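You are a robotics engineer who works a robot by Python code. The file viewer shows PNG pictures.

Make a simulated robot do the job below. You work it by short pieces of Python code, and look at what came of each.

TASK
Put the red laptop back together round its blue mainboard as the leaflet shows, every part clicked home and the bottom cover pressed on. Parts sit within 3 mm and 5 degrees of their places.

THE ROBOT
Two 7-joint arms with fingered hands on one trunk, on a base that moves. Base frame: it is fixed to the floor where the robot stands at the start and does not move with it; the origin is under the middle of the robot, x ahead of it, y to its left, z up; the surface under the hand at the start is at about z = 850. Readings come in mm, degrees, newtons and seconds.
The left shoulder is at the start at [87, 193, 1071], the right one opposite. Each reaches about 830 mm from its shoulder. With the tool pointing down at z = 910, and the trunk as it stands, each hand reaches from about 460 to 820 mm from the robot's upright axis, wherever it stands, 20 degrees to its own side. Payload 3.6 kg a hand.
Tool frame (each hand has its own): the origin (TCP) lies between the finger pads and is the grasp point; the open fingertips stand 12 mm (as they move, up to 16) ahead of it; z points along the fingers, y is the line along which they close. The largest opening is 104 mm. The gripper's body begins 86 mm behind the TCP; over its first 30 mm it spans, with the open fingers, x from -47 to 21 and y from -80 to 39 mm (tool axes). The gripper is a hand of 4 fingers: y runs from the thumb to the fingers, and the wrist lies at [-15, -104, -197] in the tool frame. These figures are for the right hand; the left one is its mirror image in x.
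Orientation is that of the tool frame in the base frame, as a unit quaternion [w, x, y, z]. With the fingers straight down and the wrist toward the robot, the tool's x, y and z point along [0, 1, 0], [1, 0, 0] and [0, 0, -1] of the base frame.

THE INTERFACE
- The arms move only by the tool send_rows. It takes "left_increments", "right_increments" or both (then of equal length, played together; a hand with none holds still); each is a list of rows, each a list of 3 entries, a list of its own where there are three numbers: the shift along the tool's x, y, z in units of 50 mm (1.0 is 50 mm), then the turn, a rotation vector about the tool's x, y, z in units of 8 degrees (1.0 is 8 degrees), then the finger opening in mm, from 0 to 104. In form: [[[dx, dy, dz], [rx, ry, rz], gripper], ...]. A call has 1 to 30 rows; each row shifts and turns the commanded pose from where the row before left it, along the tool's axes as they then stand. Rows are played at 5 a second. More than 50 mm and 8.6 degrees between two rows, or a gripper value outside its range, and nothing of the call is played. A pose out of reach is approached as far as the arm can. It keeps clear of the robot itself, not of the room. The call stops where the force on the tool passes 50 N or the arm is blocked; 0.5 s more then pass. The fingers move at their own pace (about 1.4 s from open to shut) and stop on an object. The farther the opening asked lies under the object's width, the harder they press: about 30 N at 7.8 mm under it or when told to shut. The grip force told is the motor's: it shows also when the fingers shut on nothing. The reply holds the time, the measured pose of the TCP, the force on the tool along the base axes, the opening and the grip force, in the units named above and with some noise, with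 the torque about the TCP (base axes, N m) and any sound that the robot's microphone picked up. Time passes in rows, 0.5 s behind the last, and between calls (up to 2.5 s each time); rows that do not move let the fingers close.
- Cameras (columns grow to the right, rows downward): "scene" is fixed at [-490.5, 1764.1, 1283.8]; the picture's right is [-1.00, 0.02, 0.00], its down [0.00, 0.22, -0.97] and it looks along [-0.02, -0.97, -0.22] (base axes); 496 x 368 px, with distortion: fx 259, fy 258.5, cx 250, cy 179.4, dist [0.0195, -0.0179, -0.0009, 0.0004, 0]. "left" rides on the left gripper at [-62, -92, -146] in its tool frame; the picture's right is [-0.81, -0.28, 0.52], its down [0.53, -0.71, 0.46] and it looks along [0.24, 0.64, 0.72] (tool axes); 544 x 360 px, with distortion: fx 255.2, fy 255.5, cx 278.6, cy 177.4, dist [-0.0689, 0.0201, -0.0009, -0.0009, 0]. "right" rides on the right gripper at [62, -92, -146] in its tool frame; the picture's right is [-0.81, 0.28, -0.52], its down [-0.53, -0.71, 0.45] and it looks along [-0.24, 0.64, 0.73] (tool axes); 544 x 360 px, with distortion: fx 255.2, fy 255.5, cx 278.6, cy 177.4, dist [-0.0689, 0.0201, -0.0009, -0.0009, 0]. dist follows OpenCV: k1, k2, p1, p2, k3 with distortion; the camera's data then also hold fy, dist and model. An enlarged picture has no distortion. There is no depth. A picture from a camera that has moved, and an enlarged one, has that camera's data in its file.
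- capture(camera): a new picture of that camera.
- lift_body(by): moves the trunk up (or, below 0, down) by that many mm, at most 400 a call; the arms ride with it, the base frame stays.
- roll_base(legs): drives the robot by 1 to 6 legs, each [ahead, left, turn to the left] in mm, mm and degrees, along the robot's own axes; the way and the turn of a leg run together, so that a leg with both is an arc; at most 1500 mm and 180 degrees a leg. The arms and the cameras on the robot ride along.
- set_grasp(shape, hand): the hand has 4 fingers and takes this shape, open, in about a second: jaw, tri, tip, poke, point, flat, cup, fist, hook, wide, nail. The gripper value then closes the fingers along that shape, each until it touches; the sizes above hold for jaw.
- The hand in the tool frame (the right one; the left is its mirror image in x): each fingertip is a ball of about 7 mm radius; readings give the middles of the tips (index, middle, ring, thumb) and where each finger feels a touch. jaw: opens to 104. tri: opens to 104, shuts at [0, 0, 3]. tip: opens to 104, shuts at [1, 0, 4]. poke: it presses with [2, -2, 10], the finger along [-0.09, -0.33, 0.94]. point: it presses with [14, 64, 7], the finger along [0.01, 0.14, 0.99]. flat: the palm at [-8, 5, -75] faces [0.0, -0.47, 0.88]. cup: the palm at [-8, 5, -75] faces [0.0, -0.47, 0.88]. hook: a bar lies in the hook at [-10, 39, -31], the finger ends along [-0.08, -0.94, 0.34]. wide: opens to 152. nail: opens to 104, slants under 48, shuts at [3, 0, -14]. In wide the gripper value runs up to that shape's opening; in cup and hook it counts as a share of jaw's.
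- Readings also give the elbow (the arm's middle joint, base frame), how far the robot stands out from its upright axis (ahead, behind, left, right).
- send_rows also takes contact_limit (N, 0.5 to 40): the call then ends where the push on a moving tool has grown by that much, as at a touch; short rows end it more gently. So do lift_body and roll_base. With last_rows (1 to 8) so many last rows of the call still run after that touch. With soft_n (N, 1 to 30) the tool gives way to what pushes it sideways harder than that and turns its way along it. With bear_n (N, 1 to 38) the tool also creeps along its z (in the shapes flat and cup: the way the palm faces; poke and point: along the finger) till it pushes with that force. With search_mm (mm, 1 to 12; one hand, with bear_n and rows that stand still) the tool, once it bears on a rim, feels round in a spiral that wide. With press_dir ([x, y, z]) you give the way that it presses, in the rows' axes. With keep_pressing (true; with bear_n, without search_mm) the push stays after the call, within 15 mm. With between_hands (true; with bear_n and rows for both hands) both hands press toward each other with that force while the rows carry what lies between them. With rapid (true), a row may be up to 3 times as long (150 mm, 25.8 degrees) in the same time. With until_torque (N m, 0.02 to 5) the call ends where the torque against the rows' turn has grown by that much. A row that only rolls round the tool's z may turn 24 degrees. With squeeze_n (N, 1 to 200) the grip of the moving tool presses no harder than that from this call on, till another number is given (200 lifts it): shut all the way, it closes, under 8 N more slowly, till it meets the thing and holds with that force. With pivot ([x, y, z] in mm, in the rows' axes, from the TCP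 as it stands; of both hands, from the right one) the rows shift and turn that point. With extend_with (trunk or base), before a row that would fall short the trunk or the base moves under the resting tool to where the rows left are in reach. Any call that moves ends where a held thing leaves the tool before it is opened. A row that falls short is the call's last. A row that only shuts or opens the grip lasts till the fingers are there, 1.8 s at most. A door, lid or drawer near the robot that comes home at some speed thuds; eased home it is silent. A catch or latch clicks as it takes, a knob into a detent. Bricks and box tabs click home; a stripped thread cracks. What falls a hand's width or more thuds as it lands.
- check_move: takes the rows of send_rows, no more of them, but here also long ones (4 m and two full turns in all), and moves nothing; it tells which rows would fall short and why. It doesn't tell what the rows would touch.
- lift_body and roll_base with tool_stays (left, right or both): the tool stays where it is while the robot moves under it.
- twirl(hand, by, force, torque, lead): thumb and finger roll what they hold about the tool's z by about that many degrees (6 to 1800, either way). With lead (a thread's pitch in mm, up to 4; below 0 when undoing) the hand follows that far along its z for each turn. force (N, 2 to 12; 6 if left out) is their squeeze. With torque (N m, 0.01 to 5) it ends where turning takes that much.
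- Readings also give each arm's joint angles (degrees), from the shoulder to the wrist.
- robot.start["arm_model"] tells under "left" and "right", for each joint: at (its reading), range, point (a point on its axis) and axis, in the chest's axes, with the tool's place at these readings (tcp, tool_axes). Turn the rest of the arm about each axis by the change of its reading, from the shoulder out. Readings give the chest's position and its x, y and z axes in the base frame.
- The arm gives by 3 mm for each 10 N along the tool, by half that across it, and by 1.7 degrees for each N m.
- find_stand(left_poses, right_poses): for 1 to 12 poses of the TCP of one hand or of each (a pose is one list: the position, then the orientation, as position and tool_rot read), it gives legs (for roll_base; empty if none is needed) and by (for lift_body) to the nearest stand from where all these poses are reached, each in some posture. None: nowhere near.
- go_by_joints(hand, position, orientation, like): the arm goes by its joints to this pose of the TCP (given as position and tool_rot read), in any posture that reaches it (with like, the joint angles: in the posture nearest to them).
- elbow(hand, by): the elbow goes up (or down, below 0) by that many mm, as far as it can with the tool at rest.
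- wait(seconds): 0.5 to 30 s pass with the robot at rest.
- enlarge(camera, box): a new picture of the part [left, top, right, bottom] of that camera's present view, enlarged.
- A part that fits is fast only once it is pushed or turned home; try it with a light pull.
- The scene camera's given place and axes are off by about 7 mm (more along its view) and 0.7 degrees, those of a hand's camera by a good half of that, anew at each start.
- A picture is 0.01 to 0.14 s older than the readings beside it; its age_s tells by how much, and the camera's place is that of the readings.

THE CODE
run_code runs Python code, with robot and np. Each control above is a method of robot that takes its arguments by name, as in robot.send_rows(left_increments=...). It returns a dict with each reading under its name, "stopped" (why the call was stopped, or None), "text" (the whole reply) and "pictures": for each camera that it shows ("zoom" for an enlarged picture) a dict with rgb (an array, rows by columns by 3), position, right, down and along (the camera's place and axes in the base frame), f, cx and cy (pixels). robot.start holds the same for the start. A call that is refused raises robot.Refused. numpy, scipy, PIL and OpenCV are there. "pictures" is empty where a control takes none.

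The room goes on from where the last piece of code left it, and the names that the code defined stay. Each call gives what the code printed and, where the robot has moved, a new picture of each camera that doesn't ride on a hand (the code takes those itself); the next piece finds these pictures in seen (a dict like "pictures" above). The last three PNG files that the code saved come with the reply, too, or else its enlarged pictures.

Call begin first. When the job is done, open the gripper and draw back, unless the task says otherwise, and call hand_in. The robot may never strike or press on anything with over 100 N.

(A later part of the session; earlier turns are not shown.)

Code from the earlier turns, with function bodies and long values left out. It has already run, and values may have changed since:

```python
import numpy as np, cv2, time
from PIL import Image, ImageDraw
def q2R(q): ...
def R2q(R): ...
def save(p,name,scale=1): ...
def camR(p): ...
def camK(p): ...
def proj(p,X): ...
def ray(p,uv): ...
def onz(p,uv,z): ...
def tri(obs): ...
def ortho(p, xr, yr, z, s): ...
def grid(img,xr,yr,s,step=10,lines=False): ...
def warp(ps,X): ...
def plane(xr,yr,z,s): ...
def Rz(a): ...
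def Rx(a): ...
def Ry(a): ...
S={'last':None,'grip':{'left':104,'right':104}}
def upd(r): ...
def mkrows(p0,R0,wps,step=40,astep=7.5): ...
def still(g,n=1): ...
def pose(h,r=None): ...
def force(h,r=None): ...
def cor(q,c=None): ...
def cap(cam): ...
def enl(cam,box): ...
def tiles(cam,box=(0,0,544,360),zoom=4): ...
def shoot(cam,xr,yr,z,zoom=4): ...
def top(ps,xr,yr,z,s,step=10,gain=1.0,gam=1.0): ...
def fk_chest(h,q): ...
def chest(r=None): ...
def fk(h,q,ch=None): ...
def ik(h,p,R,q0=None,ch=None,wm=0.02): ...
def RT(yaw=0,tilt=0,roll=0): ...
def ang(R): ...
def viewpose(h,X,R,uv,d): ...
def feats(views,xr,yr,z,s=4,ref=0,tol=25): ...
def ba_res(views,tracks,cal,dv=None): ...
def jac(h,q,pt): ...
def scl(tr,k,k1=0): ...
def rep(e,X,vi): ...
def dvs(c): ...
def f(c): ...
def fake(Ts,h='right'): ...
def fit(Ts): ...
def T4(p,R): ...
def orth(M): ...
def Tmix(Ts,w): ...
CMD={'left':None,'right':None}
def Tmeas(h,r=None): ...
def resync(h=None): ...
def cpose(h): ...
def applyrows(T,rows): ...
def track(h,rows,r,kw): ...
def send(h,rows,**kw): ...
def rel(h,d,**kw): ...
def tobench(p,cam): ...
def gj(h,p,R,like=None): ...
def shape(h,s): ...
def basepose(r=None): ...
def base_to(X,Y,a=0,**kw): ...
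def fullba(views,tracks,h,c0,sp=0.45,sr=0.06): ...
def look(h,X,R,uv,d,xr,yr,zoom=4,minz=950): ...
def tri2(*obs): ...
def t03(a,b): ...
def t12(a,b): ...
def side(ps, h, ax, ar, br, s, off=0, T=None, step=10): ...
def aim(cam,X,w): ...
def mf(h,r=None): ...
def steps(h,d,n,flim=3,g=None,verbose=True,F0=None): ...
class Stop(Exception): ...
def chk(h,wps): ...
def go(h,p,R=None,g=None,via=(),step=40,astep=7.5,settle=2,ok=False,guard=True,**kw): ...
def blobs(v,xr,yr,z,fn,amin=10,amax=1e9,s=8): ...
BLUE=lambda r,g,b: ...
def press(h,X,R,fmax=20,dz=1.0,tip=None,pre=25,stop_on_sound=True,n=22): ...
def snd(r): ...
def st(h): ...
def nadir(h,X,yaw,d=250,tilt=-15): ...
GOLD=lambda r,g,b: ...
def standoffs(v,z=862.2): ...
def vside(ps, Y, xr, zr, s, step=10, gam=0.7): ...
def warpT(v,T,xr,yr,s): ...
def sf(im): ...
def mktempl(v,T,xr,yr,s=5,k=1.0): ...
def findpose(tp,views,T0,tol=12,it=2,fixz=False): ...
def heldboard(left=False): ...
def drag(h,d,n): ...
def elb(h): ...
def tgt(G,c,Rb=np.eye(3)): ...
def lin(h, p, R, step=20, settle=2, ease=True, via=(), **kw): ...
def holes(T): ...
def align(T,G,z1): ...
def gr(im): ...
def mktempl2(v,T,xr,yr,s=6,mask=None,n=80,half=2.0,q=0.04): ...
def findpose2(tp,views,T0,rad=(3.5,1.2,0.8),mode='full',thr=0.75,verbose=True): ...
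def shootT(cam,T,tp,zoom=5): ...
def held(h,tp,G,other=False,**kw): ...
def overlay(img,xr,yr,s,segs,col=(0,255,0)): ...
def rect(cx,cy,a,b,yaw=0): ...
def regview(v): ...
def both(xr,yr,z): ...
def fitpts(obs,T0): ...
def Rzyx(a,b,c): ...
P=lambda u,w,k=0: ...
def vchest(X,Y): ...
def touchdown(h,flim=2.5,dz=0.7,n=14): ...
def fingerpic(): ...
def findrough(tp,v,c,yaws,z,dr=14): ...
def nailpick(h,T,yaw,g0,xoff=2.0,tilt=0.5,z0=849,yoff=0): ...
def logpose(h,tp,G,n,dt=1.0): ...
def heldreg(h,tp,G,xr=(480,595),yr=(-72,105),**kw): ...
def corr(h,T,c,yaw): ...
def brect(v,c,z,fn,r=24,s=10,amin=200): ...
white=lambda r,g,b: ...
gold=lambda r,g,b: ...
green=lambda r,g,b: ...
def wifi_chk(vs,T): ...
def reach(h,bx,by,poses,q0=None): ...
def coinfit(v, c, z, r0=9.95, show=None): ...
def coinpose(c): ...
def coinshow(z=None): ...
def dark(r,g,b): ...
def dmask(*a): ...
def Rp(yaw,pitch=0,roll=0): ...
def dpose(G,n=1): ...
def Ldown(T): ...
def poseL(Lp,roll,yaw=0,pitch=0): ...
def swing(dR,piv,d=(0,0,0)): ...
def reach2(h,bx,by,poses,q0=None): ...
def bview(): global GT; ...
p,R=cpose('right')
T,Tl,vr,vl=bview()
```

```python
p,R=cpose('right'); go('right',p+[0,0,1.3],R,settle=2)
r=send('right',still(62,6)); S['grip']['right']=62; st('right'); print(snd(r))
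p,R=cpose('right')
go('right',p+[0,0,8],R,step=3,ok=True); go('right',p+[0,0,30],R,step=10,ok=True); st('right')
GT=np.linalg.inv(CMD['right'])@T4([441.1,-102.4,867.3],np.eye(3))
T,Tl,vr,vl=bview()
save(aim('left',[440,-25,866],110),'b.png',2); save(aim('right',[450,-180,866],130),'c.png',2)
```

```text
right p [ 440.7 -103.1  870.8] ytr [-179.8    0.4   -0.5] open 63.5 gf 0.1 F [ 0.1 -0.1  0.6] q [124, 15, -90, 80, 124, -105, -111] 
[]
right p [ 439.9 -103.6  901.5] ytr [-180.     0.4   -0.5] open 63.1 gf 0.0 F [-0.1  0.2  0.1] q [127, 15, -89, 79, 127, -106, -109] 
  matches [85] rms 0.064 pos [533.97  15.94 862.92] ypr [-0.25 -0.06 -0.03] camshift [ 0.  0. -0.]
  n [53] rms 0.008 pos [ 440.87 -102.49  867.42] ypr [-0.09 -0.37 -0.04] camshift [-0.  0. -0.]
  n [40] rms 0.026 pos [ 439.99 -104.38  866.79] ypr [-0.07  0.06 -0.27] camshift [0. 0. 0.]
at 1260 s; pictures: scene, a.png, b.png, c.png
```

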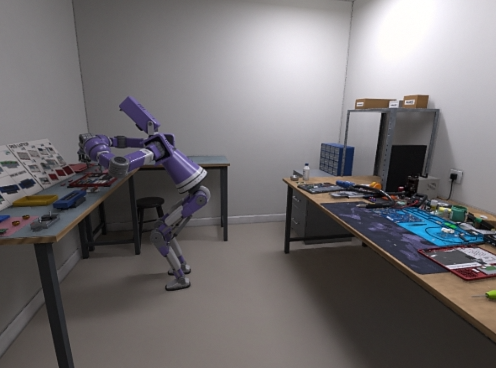

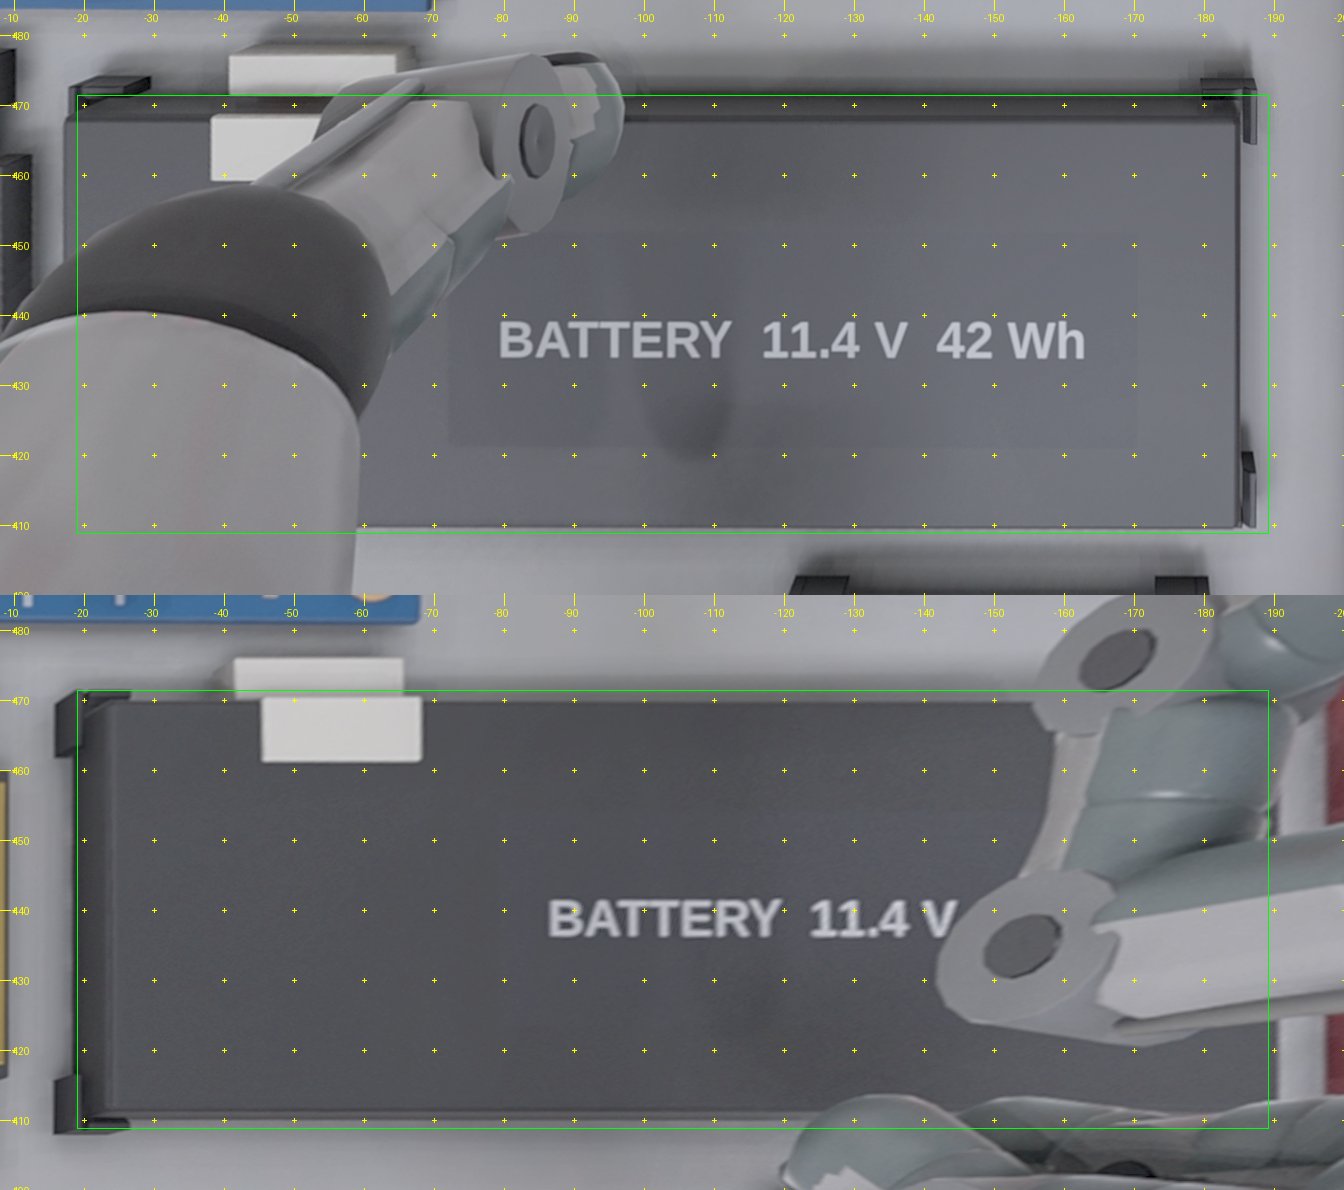

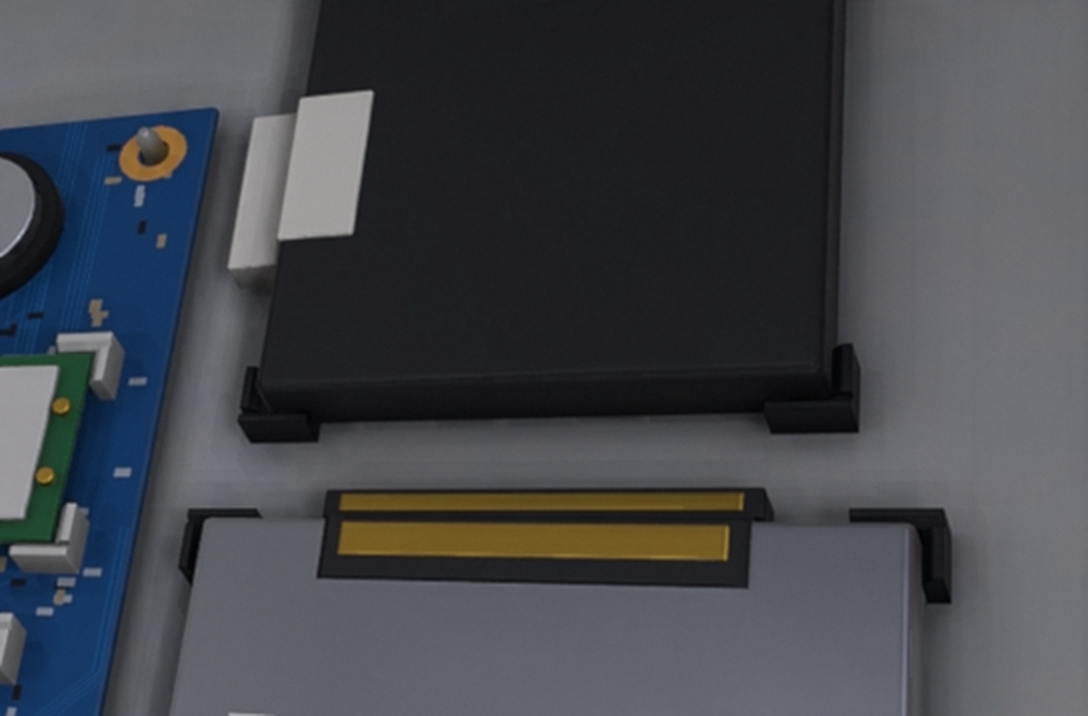

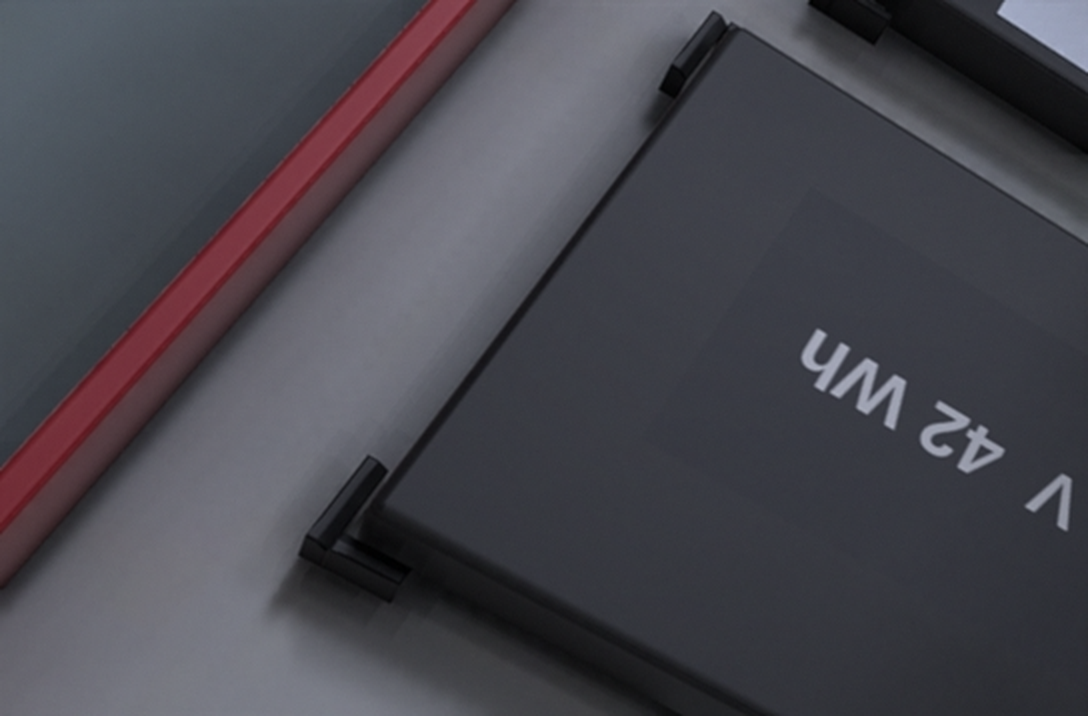

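```python
go('right',[450,-170,925],RT(120,1),via=[([445,-130,920],RT(160,0.5))],step=25); go('right',[450,-130,925],RT(70,2),step=25); st('right')
shape('right','poke')
h=press('right',[441,-103,867],RT(70,3),fmax=18,tip=[3.5,2,11.5]); print(h); st('right')
```

```text
right p [ 449.1 -130.7  924.9] ytr [70.3  2.1  0.2] open 63.1 gf 0.0 F [-0.1 -0.3  0.3] q [141, 49, -100, 122, 100, -48, 2] 
[] 0.1 [[2.0, 5.0, 4.1], [-8.7, -4.2, -45.6], [-24.4, -7.8, -48.8], [10.3, 0.1, -37.8]]
  z 868.9/868.8 [-0.1  0.2  0.1]  
  z 867.9/869.1 [-0.1  0.6 -0.3]  
  z 866.9/867.4 [0.  0.5 0.7]  
  z 865.9/867.3 [0.3 0.6 2.4]  
  z 864.9/867.3 [1.  0.6 4.5] ['heard: snap'] [5.0, 3.4, 10.9]
True
right p [ 444.4 -106.6  902.6] ytr [69.9  2.9 -0.1] open 0.1 gf 0.0 F [-0.2 -0.2  0.2] q [139, 46, -102, 123, 92, -44, 9]
at 1274 s; pictures: scene
```

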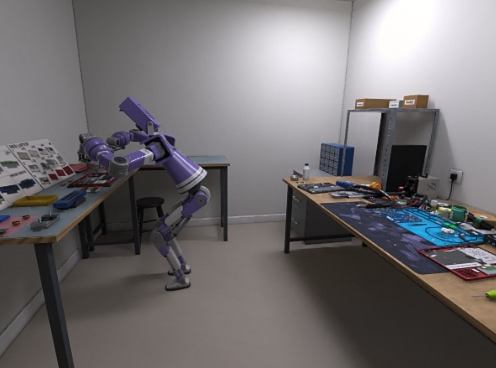

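```python
go('left',[470,200,1000],RT(-45,10),step=35)
go('right',[540,-130,1010],RT(10,-8),step=30); st('right')
VA=regview(shoot('right',(365,600),(-215,120),866,3))
Image.fromarray(top(VA,(360,605),(-220,125),866,4,20,gam=0.75)).save('a.png')
def leaf(cam,yr,zr,s=4):
    c=np.array([707+0.55*((zr[0]+zr[1])/2-848),(yr[0]+yr[1])/2,(zr[0]+zr[1])/2])
    ps=[aim(cam,[c[0],y,c[2]],130) for y in np.linspace(yr[0]+30,yr[1]-30,4)]+[cap(cam)]
    H=int((zr[1]-zr[0])*s*1.14); W=int((yr[1]-yr[0])*s); gy,gx=np.mgrid[0:H,0:W]
    z=zr[1]-gy/s/1.14; X=np.stack([707+0.55*(z-848),yr[1]-gx/s,z],-1)
    return warp([cor(p) for p in ps],X).astype(np.uint8)
go('right',[590,-170,1000],RT(20,25),step=30)
Image.fromarray(leaf('right',(-290,140),(848,1000),3.5)).save('b.png'); save(cap('right'),'c.png',2)
```

```text
right p [ 539.3 -130.5 1010.3] ytr [10.1 -7.7  0.2] open 0.1 gf 0.0 F [ 0.2 -0.5  0.1] q [152, 30, -99, 101, 89, -77, 62] 
  matches [100] rms 0.069 pos [533.7   16.66 860.47] ypr [-0.26 -0.13  0.07] camshift [-0. -0. -0.]
at 1279 s; pictures: scene, a.png, b.png, c.png
```

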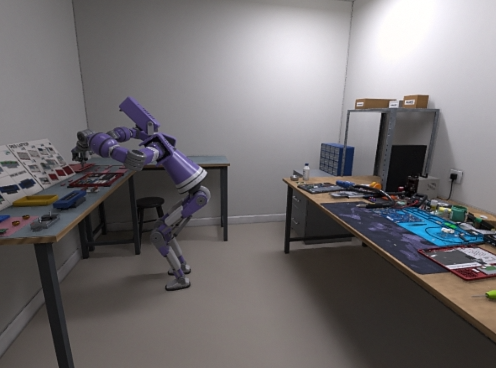

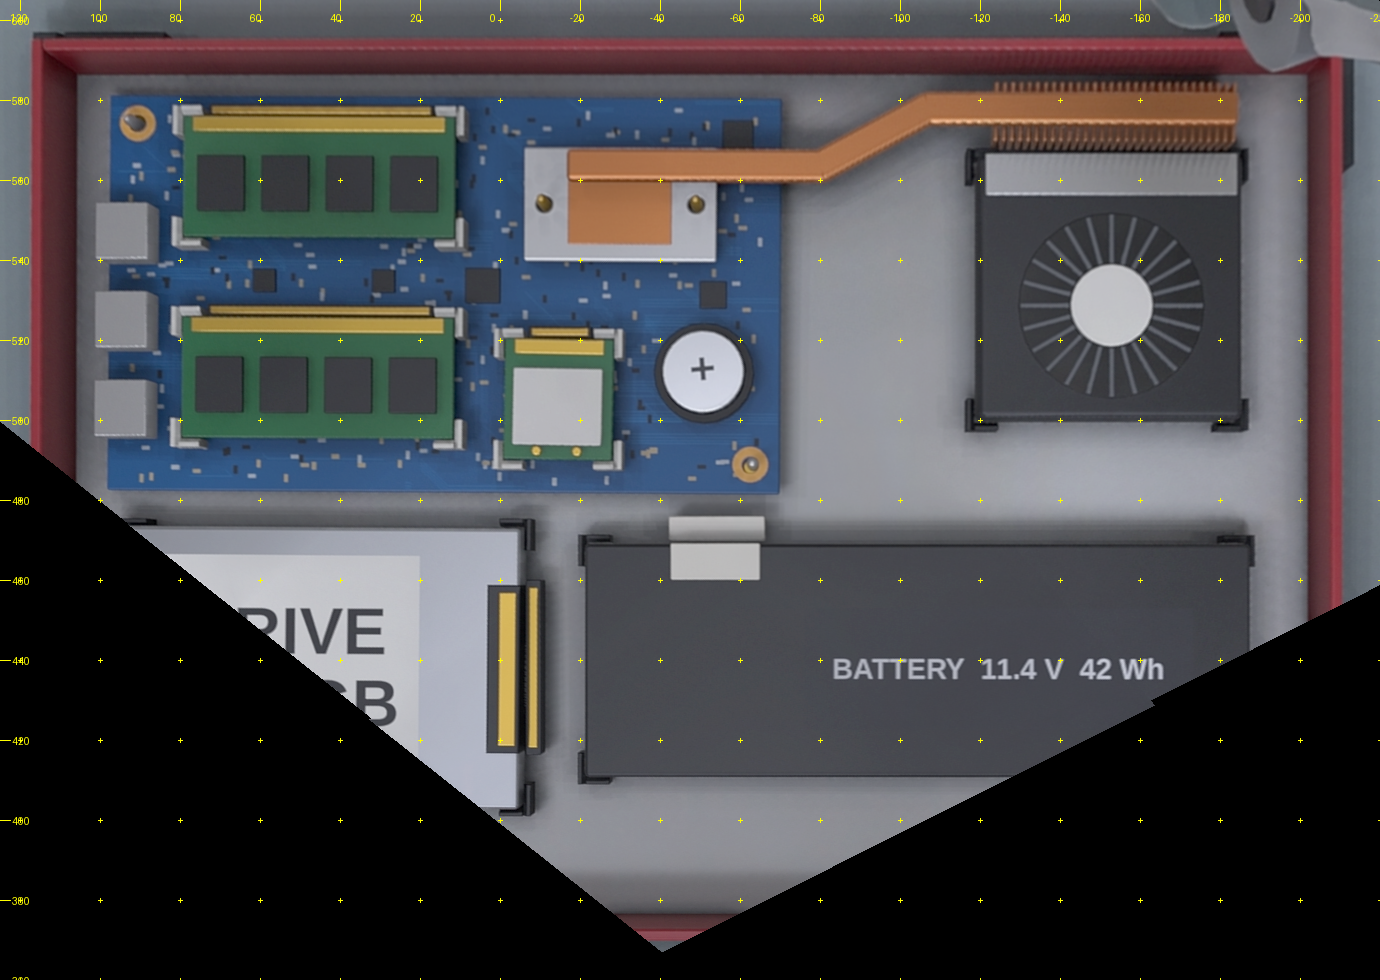

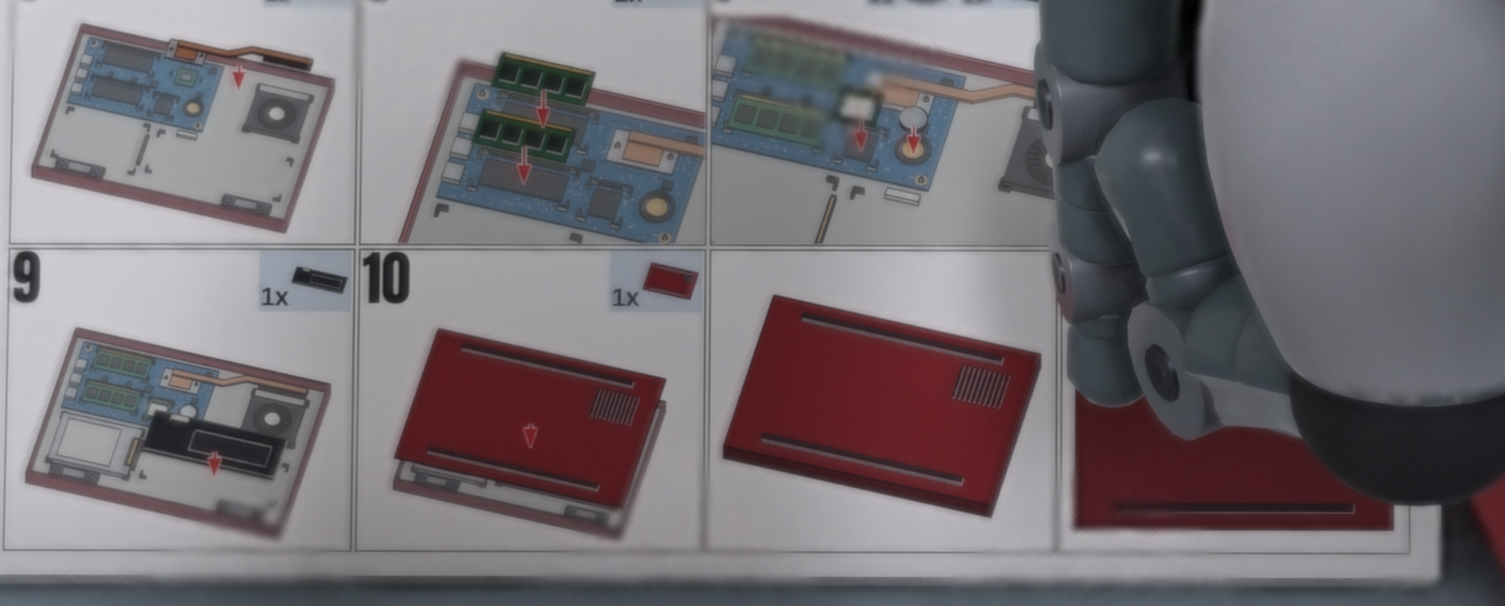

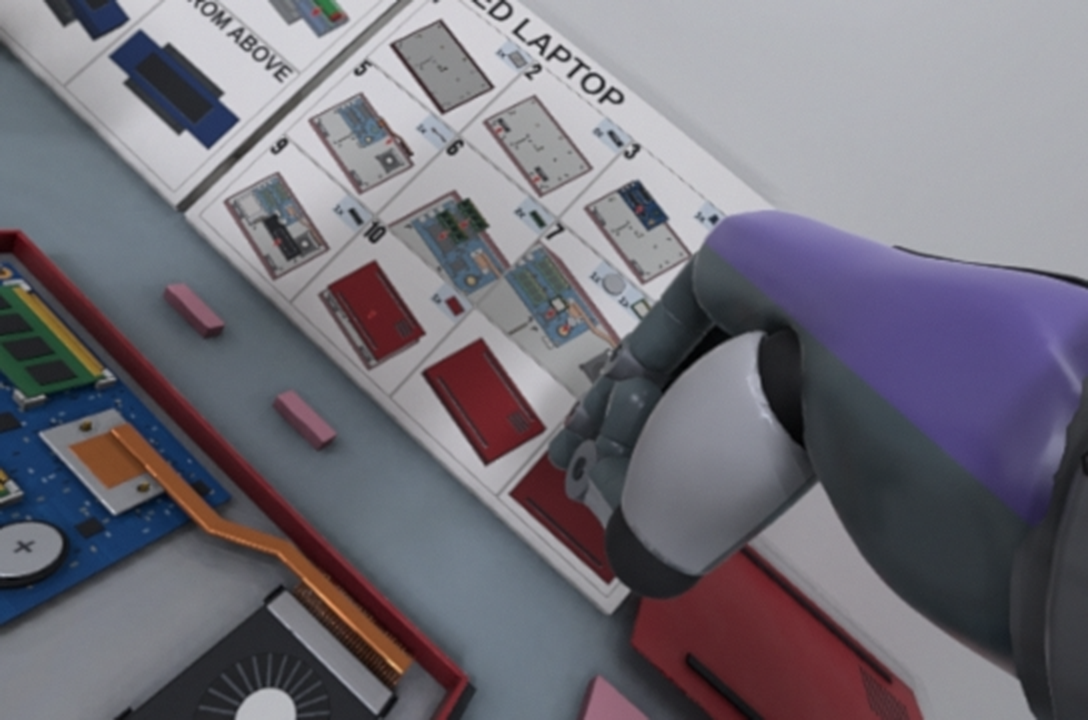

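```python
go('right',[520,-200,1010],RT(10,10),step=35)
go('left',[480,130,1020],RT(-30,15),step=35)
r=base_to(60,-420); print(basepose(), r['stopped']); st('right'); st('left'); print(elb('right').round(),elb('left').round(), S['last']['stands out'])
print(chest()[0].round())
save(cap('right'),'a.png',2); save(cap('left'),'b.png',2)
```

```text
[] (array([  64.87550152, -415.20108297]), 0.3999999999999986)
(array([  64.87550152, -415.20108297]), 0.3999999999999986) None
right p [ 579.6 -521.7 1010.2] ytr [ 9.7  9.8 -0.2] open 0.1 gf 0.1 F [ 0.2  0.8 -0.2] q [152, 50, -98, 126, 68, -73, 72] 
left p [ 539.9 -190.8 1020. ] ytr [-30.   15.3  -0. ] open 0.1 gf 0.1 F [-0.1  0.  -0.2] q [95, 77, -34, 128, 86, -66, 20] 
[ 344. -831. 1171.] [ 227.   75. 1054.] [557.0, 284.0, 566.0, 480.0]
[ 129. -417. 1085.]
at 1285 s; pictures: scene, a.png, b.png
```

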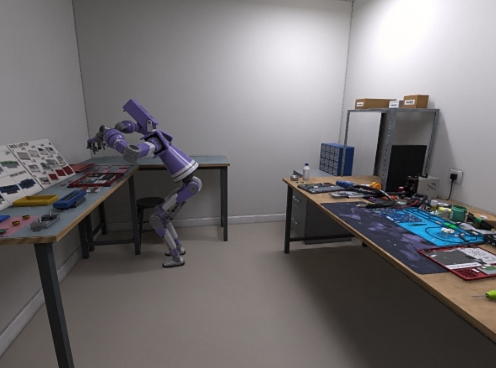

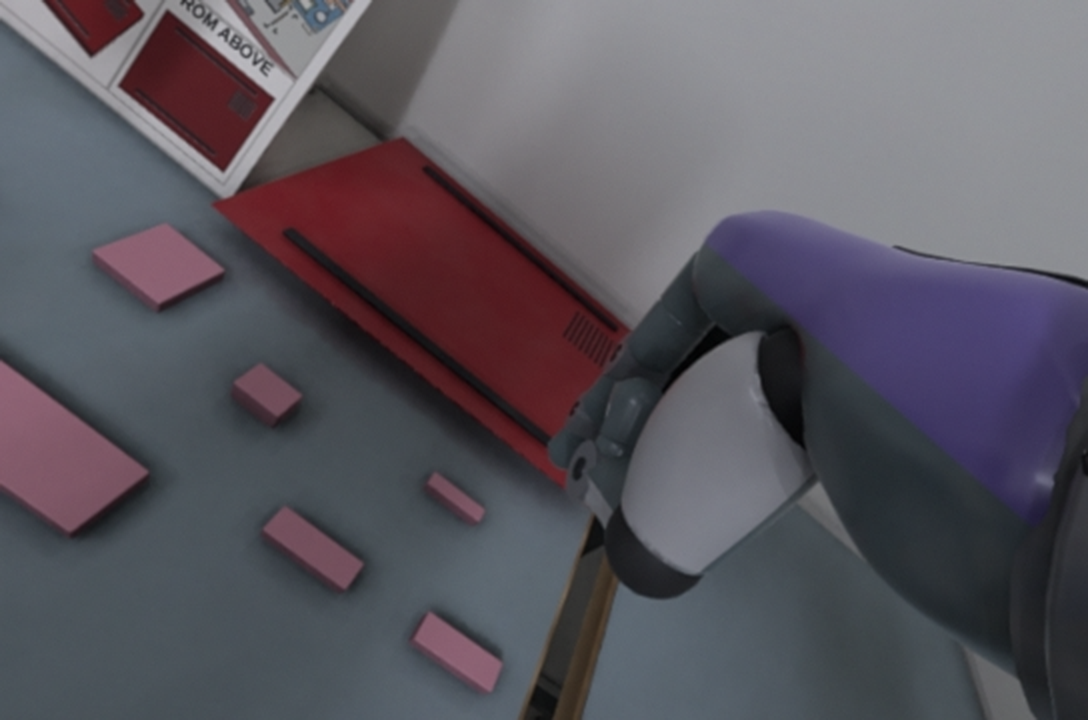

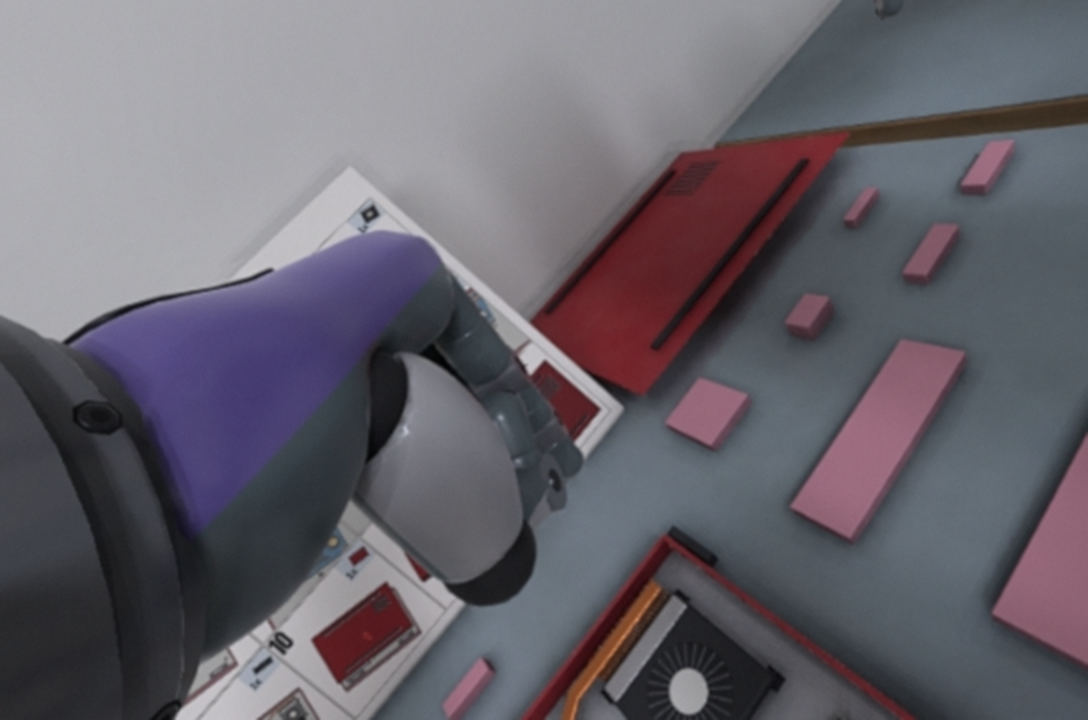

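```python
p=np.array([600,-520,940.]); R=RT(10,55)
q,e,m=ik('right',p,R); print(q.round(),e,m)
print(chk('right',[(p,R)]))
r=go('right',p,R,step=25,astep=6); st('right'); print(elb('right').round())
print(cor(cap('right'))['position'].round())
save(aim('right',[690,-440,865],330),'a.png',2); save(aim('right',[690,-320,865],100),'b.png',2); save(aim('right',[690,-570,865],100),'c.png',2)
```

```text
[ 121.   55. -113.  140.  -26.  -79.  105.] 0.0018012453911007357 4.3627144662088995
every row is in reach
right fingertips at the last pose, as now bent (base frame): [[681.0, -407.0, 938.0], [644.0, -433.0, 964.0], [642.0, -451.0, 966.0], [644.0, -417.0, 961.0]]
right p [ 600.5 -519.8  940.4] ytr [10.3 55.1 -0. ] open 0.1 gf 0.1 F [-0.1 -0.1  0.6] q [122, 55, -113, 140, -26, -79, 106] 
[ 349. -847. 1052.]
[ 425. -484.  946.]
at 1287 s; pictures: scene, a.png, b.png, c.png
```

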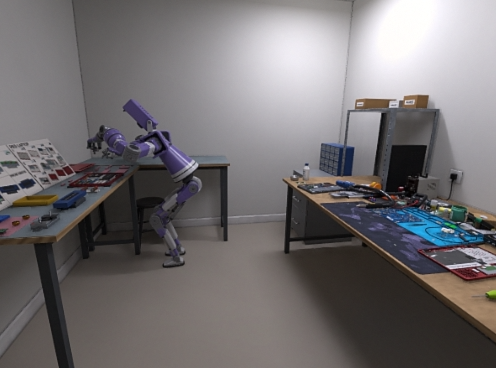

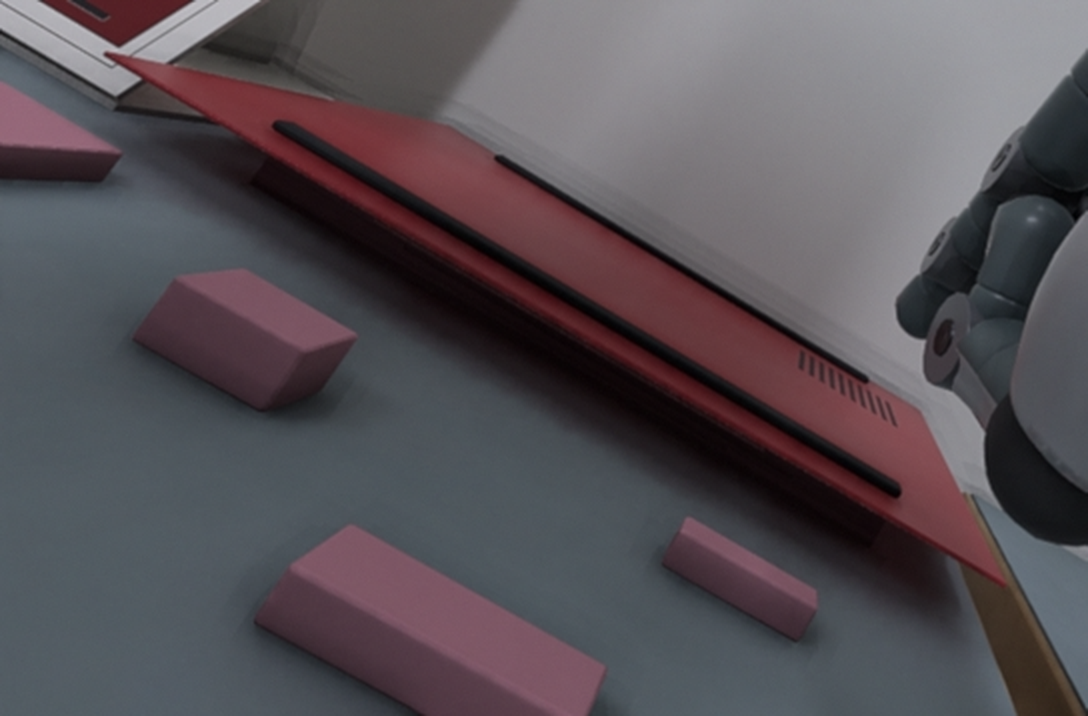

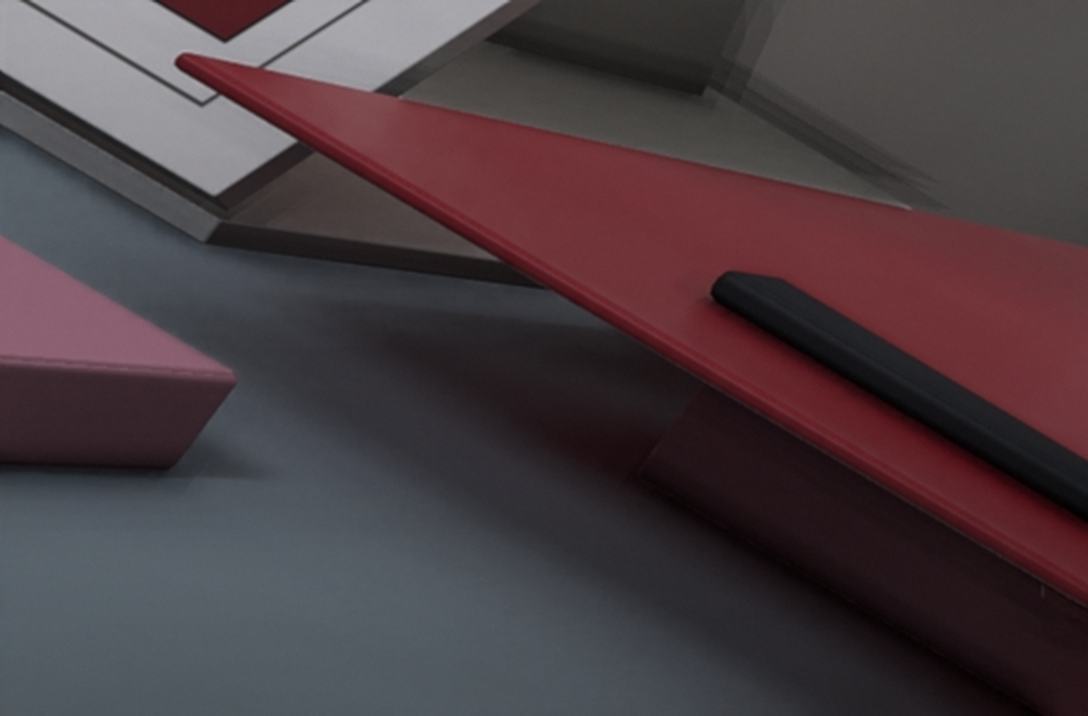

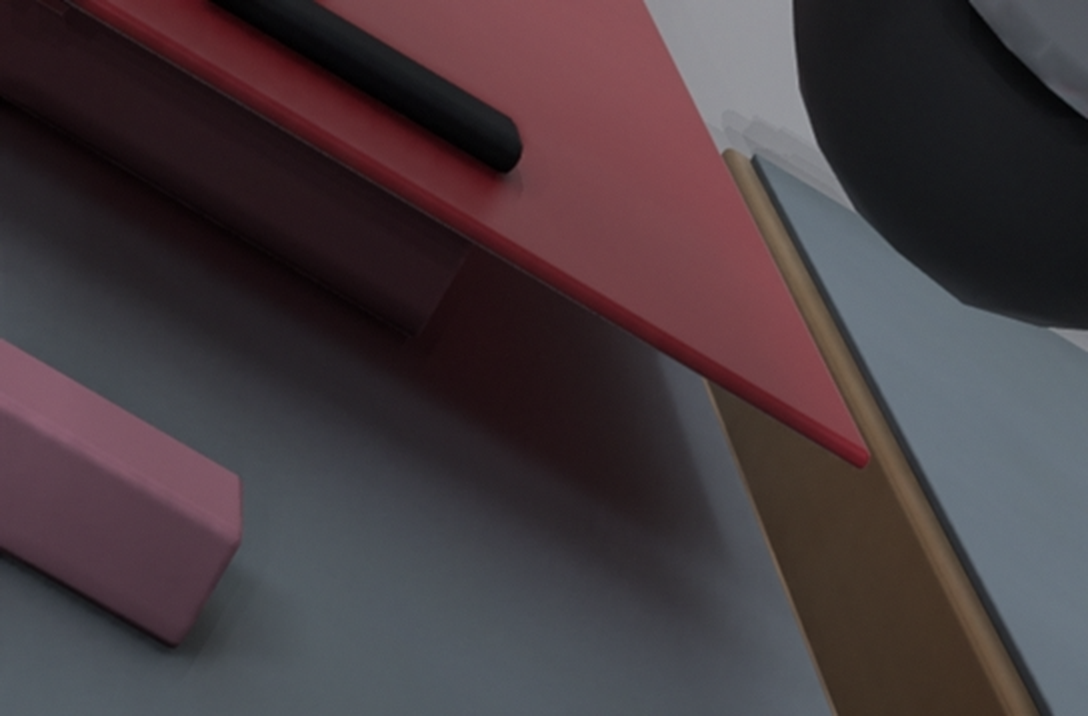

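```python
VL=[aim('right',[690,y,865],90) for y in (-290,-340,-390,-440,-490,-540,-590)]
def vfront(ps,X0,yr,zr,s,step=10,gam=0.45):
    H=int((zr[1]-zr[0])*s); W=int((yr[1]-yr[0])*s); gy,gx=np.mgrid[0:H,0:W]
    X=np.stack([np.full((H,W),float(X0)),yr[1]-gx/s,zr[1]-gy/s],-1)
    im=warp([cor(p) for p in ps],X); im=(255*(im/255.)**gam).astype(np.uint8)
    return grid(im,zr,yr,s,step)
a=vfront(VL,684,(-445,-265),(845,890),8); b=vfront(VL,684,(-625,-445),(845,890),8)
Image.fromarray(np.vstack([a,b])).save('a.png')
p=VL[2]; im=(255*(p['rgb']/255.)**0.4).astype(np.uint8); Image.fromarray(im).resize((1088,720)).save('b.png')
Image.fromarray(top(VL+[cap('right')],(640,800),(-660,-240),850,3,20,gam=0.5)).save('c.png')
```

```text
at 1287 s; pictures: a.png, b.png, c.png
```

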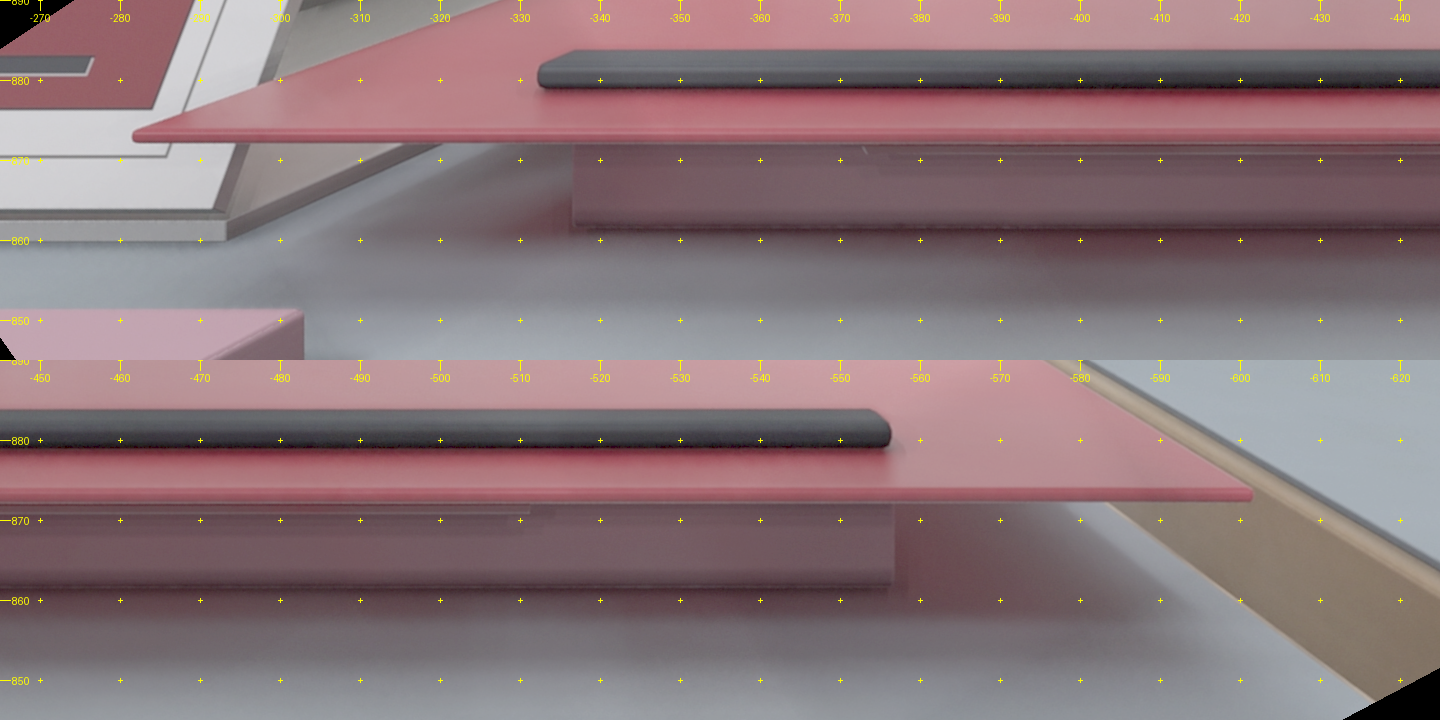

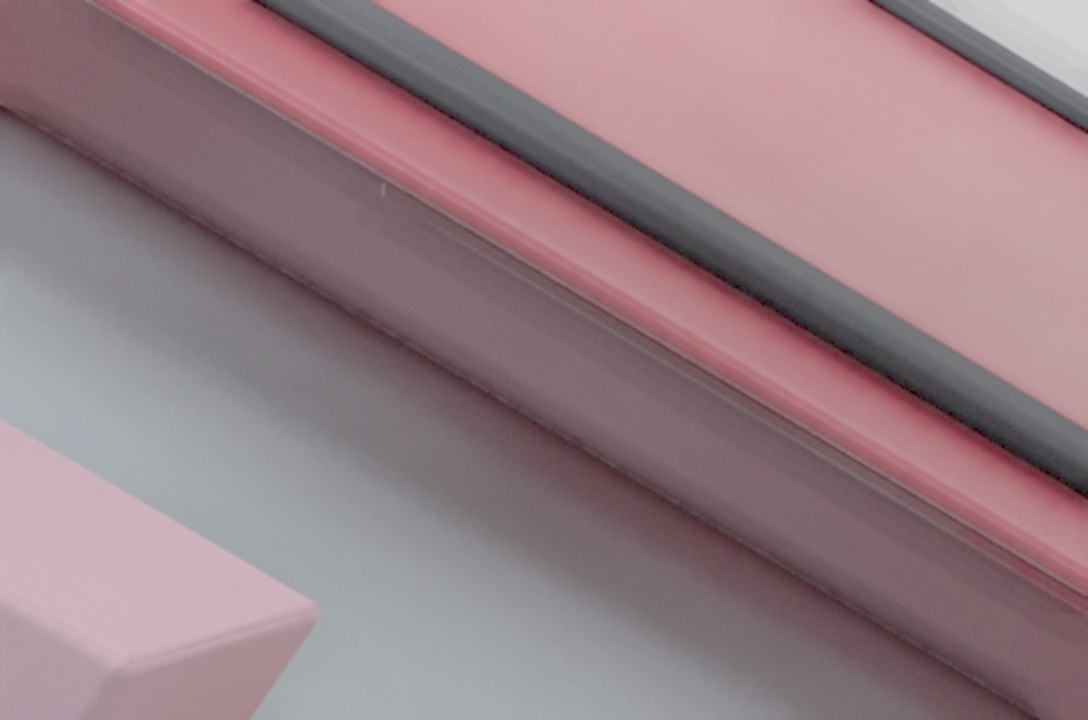

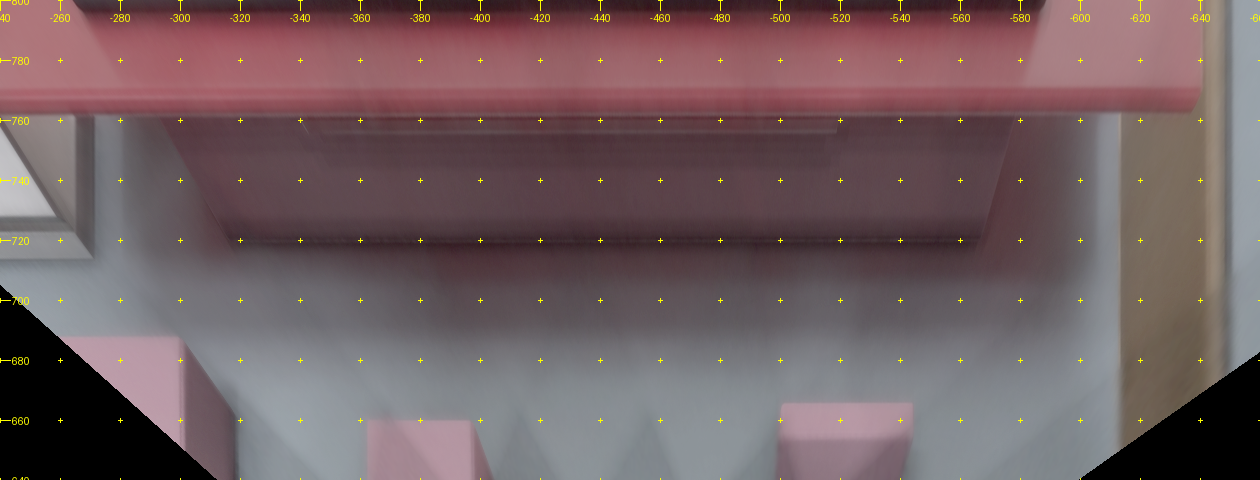

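```python
r=go('right',[640,-540,1010],RT(10,10),step=25,astep=6)
r=go('right',[745,-560,1000],RT(15,5),step=25); st('right'); print(elb('right').round())
go('left',[660,-330,1020],RT(-25,15),step=30); st('left')
xr,yr=(670,930),(-660,-260)
V1=shoot('right',xr,yr,874,3); V2=shoot('left',xr,yr,874,3)
print(cor(V1[0])['position'].round(),cor(V2[0])['position'].round())
Image.fromarray(top(V1,xr,yr,873.5,3.6,20,gam=0.6)).save('a.png'); Image.fromarray(top(V2,xr,yr,873.5,3.6,20,gam=0.6)).save('b.png'); save(cap('right'),'c.png',2)
```

```text
right p [ 742.7 -558.7  999.1] ytr [14.8  5.1  0.3] open 0.1 gf 0.1 F [ 0.8  0.1 -0.2] q [144, 38, -100, 80, 83, -58, 33] 
[ 399. -777. 1154.]
left p [ 659.1 -332.1 1019.2] ytr [-24.9  15.1   0. ] open 0.1 gf 0.0 F [ 0.6 -0.1  0. ] q [109, 38, -49, 108, 57, -81, 32] 
[ 628. -521. 1130.] [ 518. -337. 1140.]
at 1293 s; pictures: scene, a.png, b.png, c.png
```

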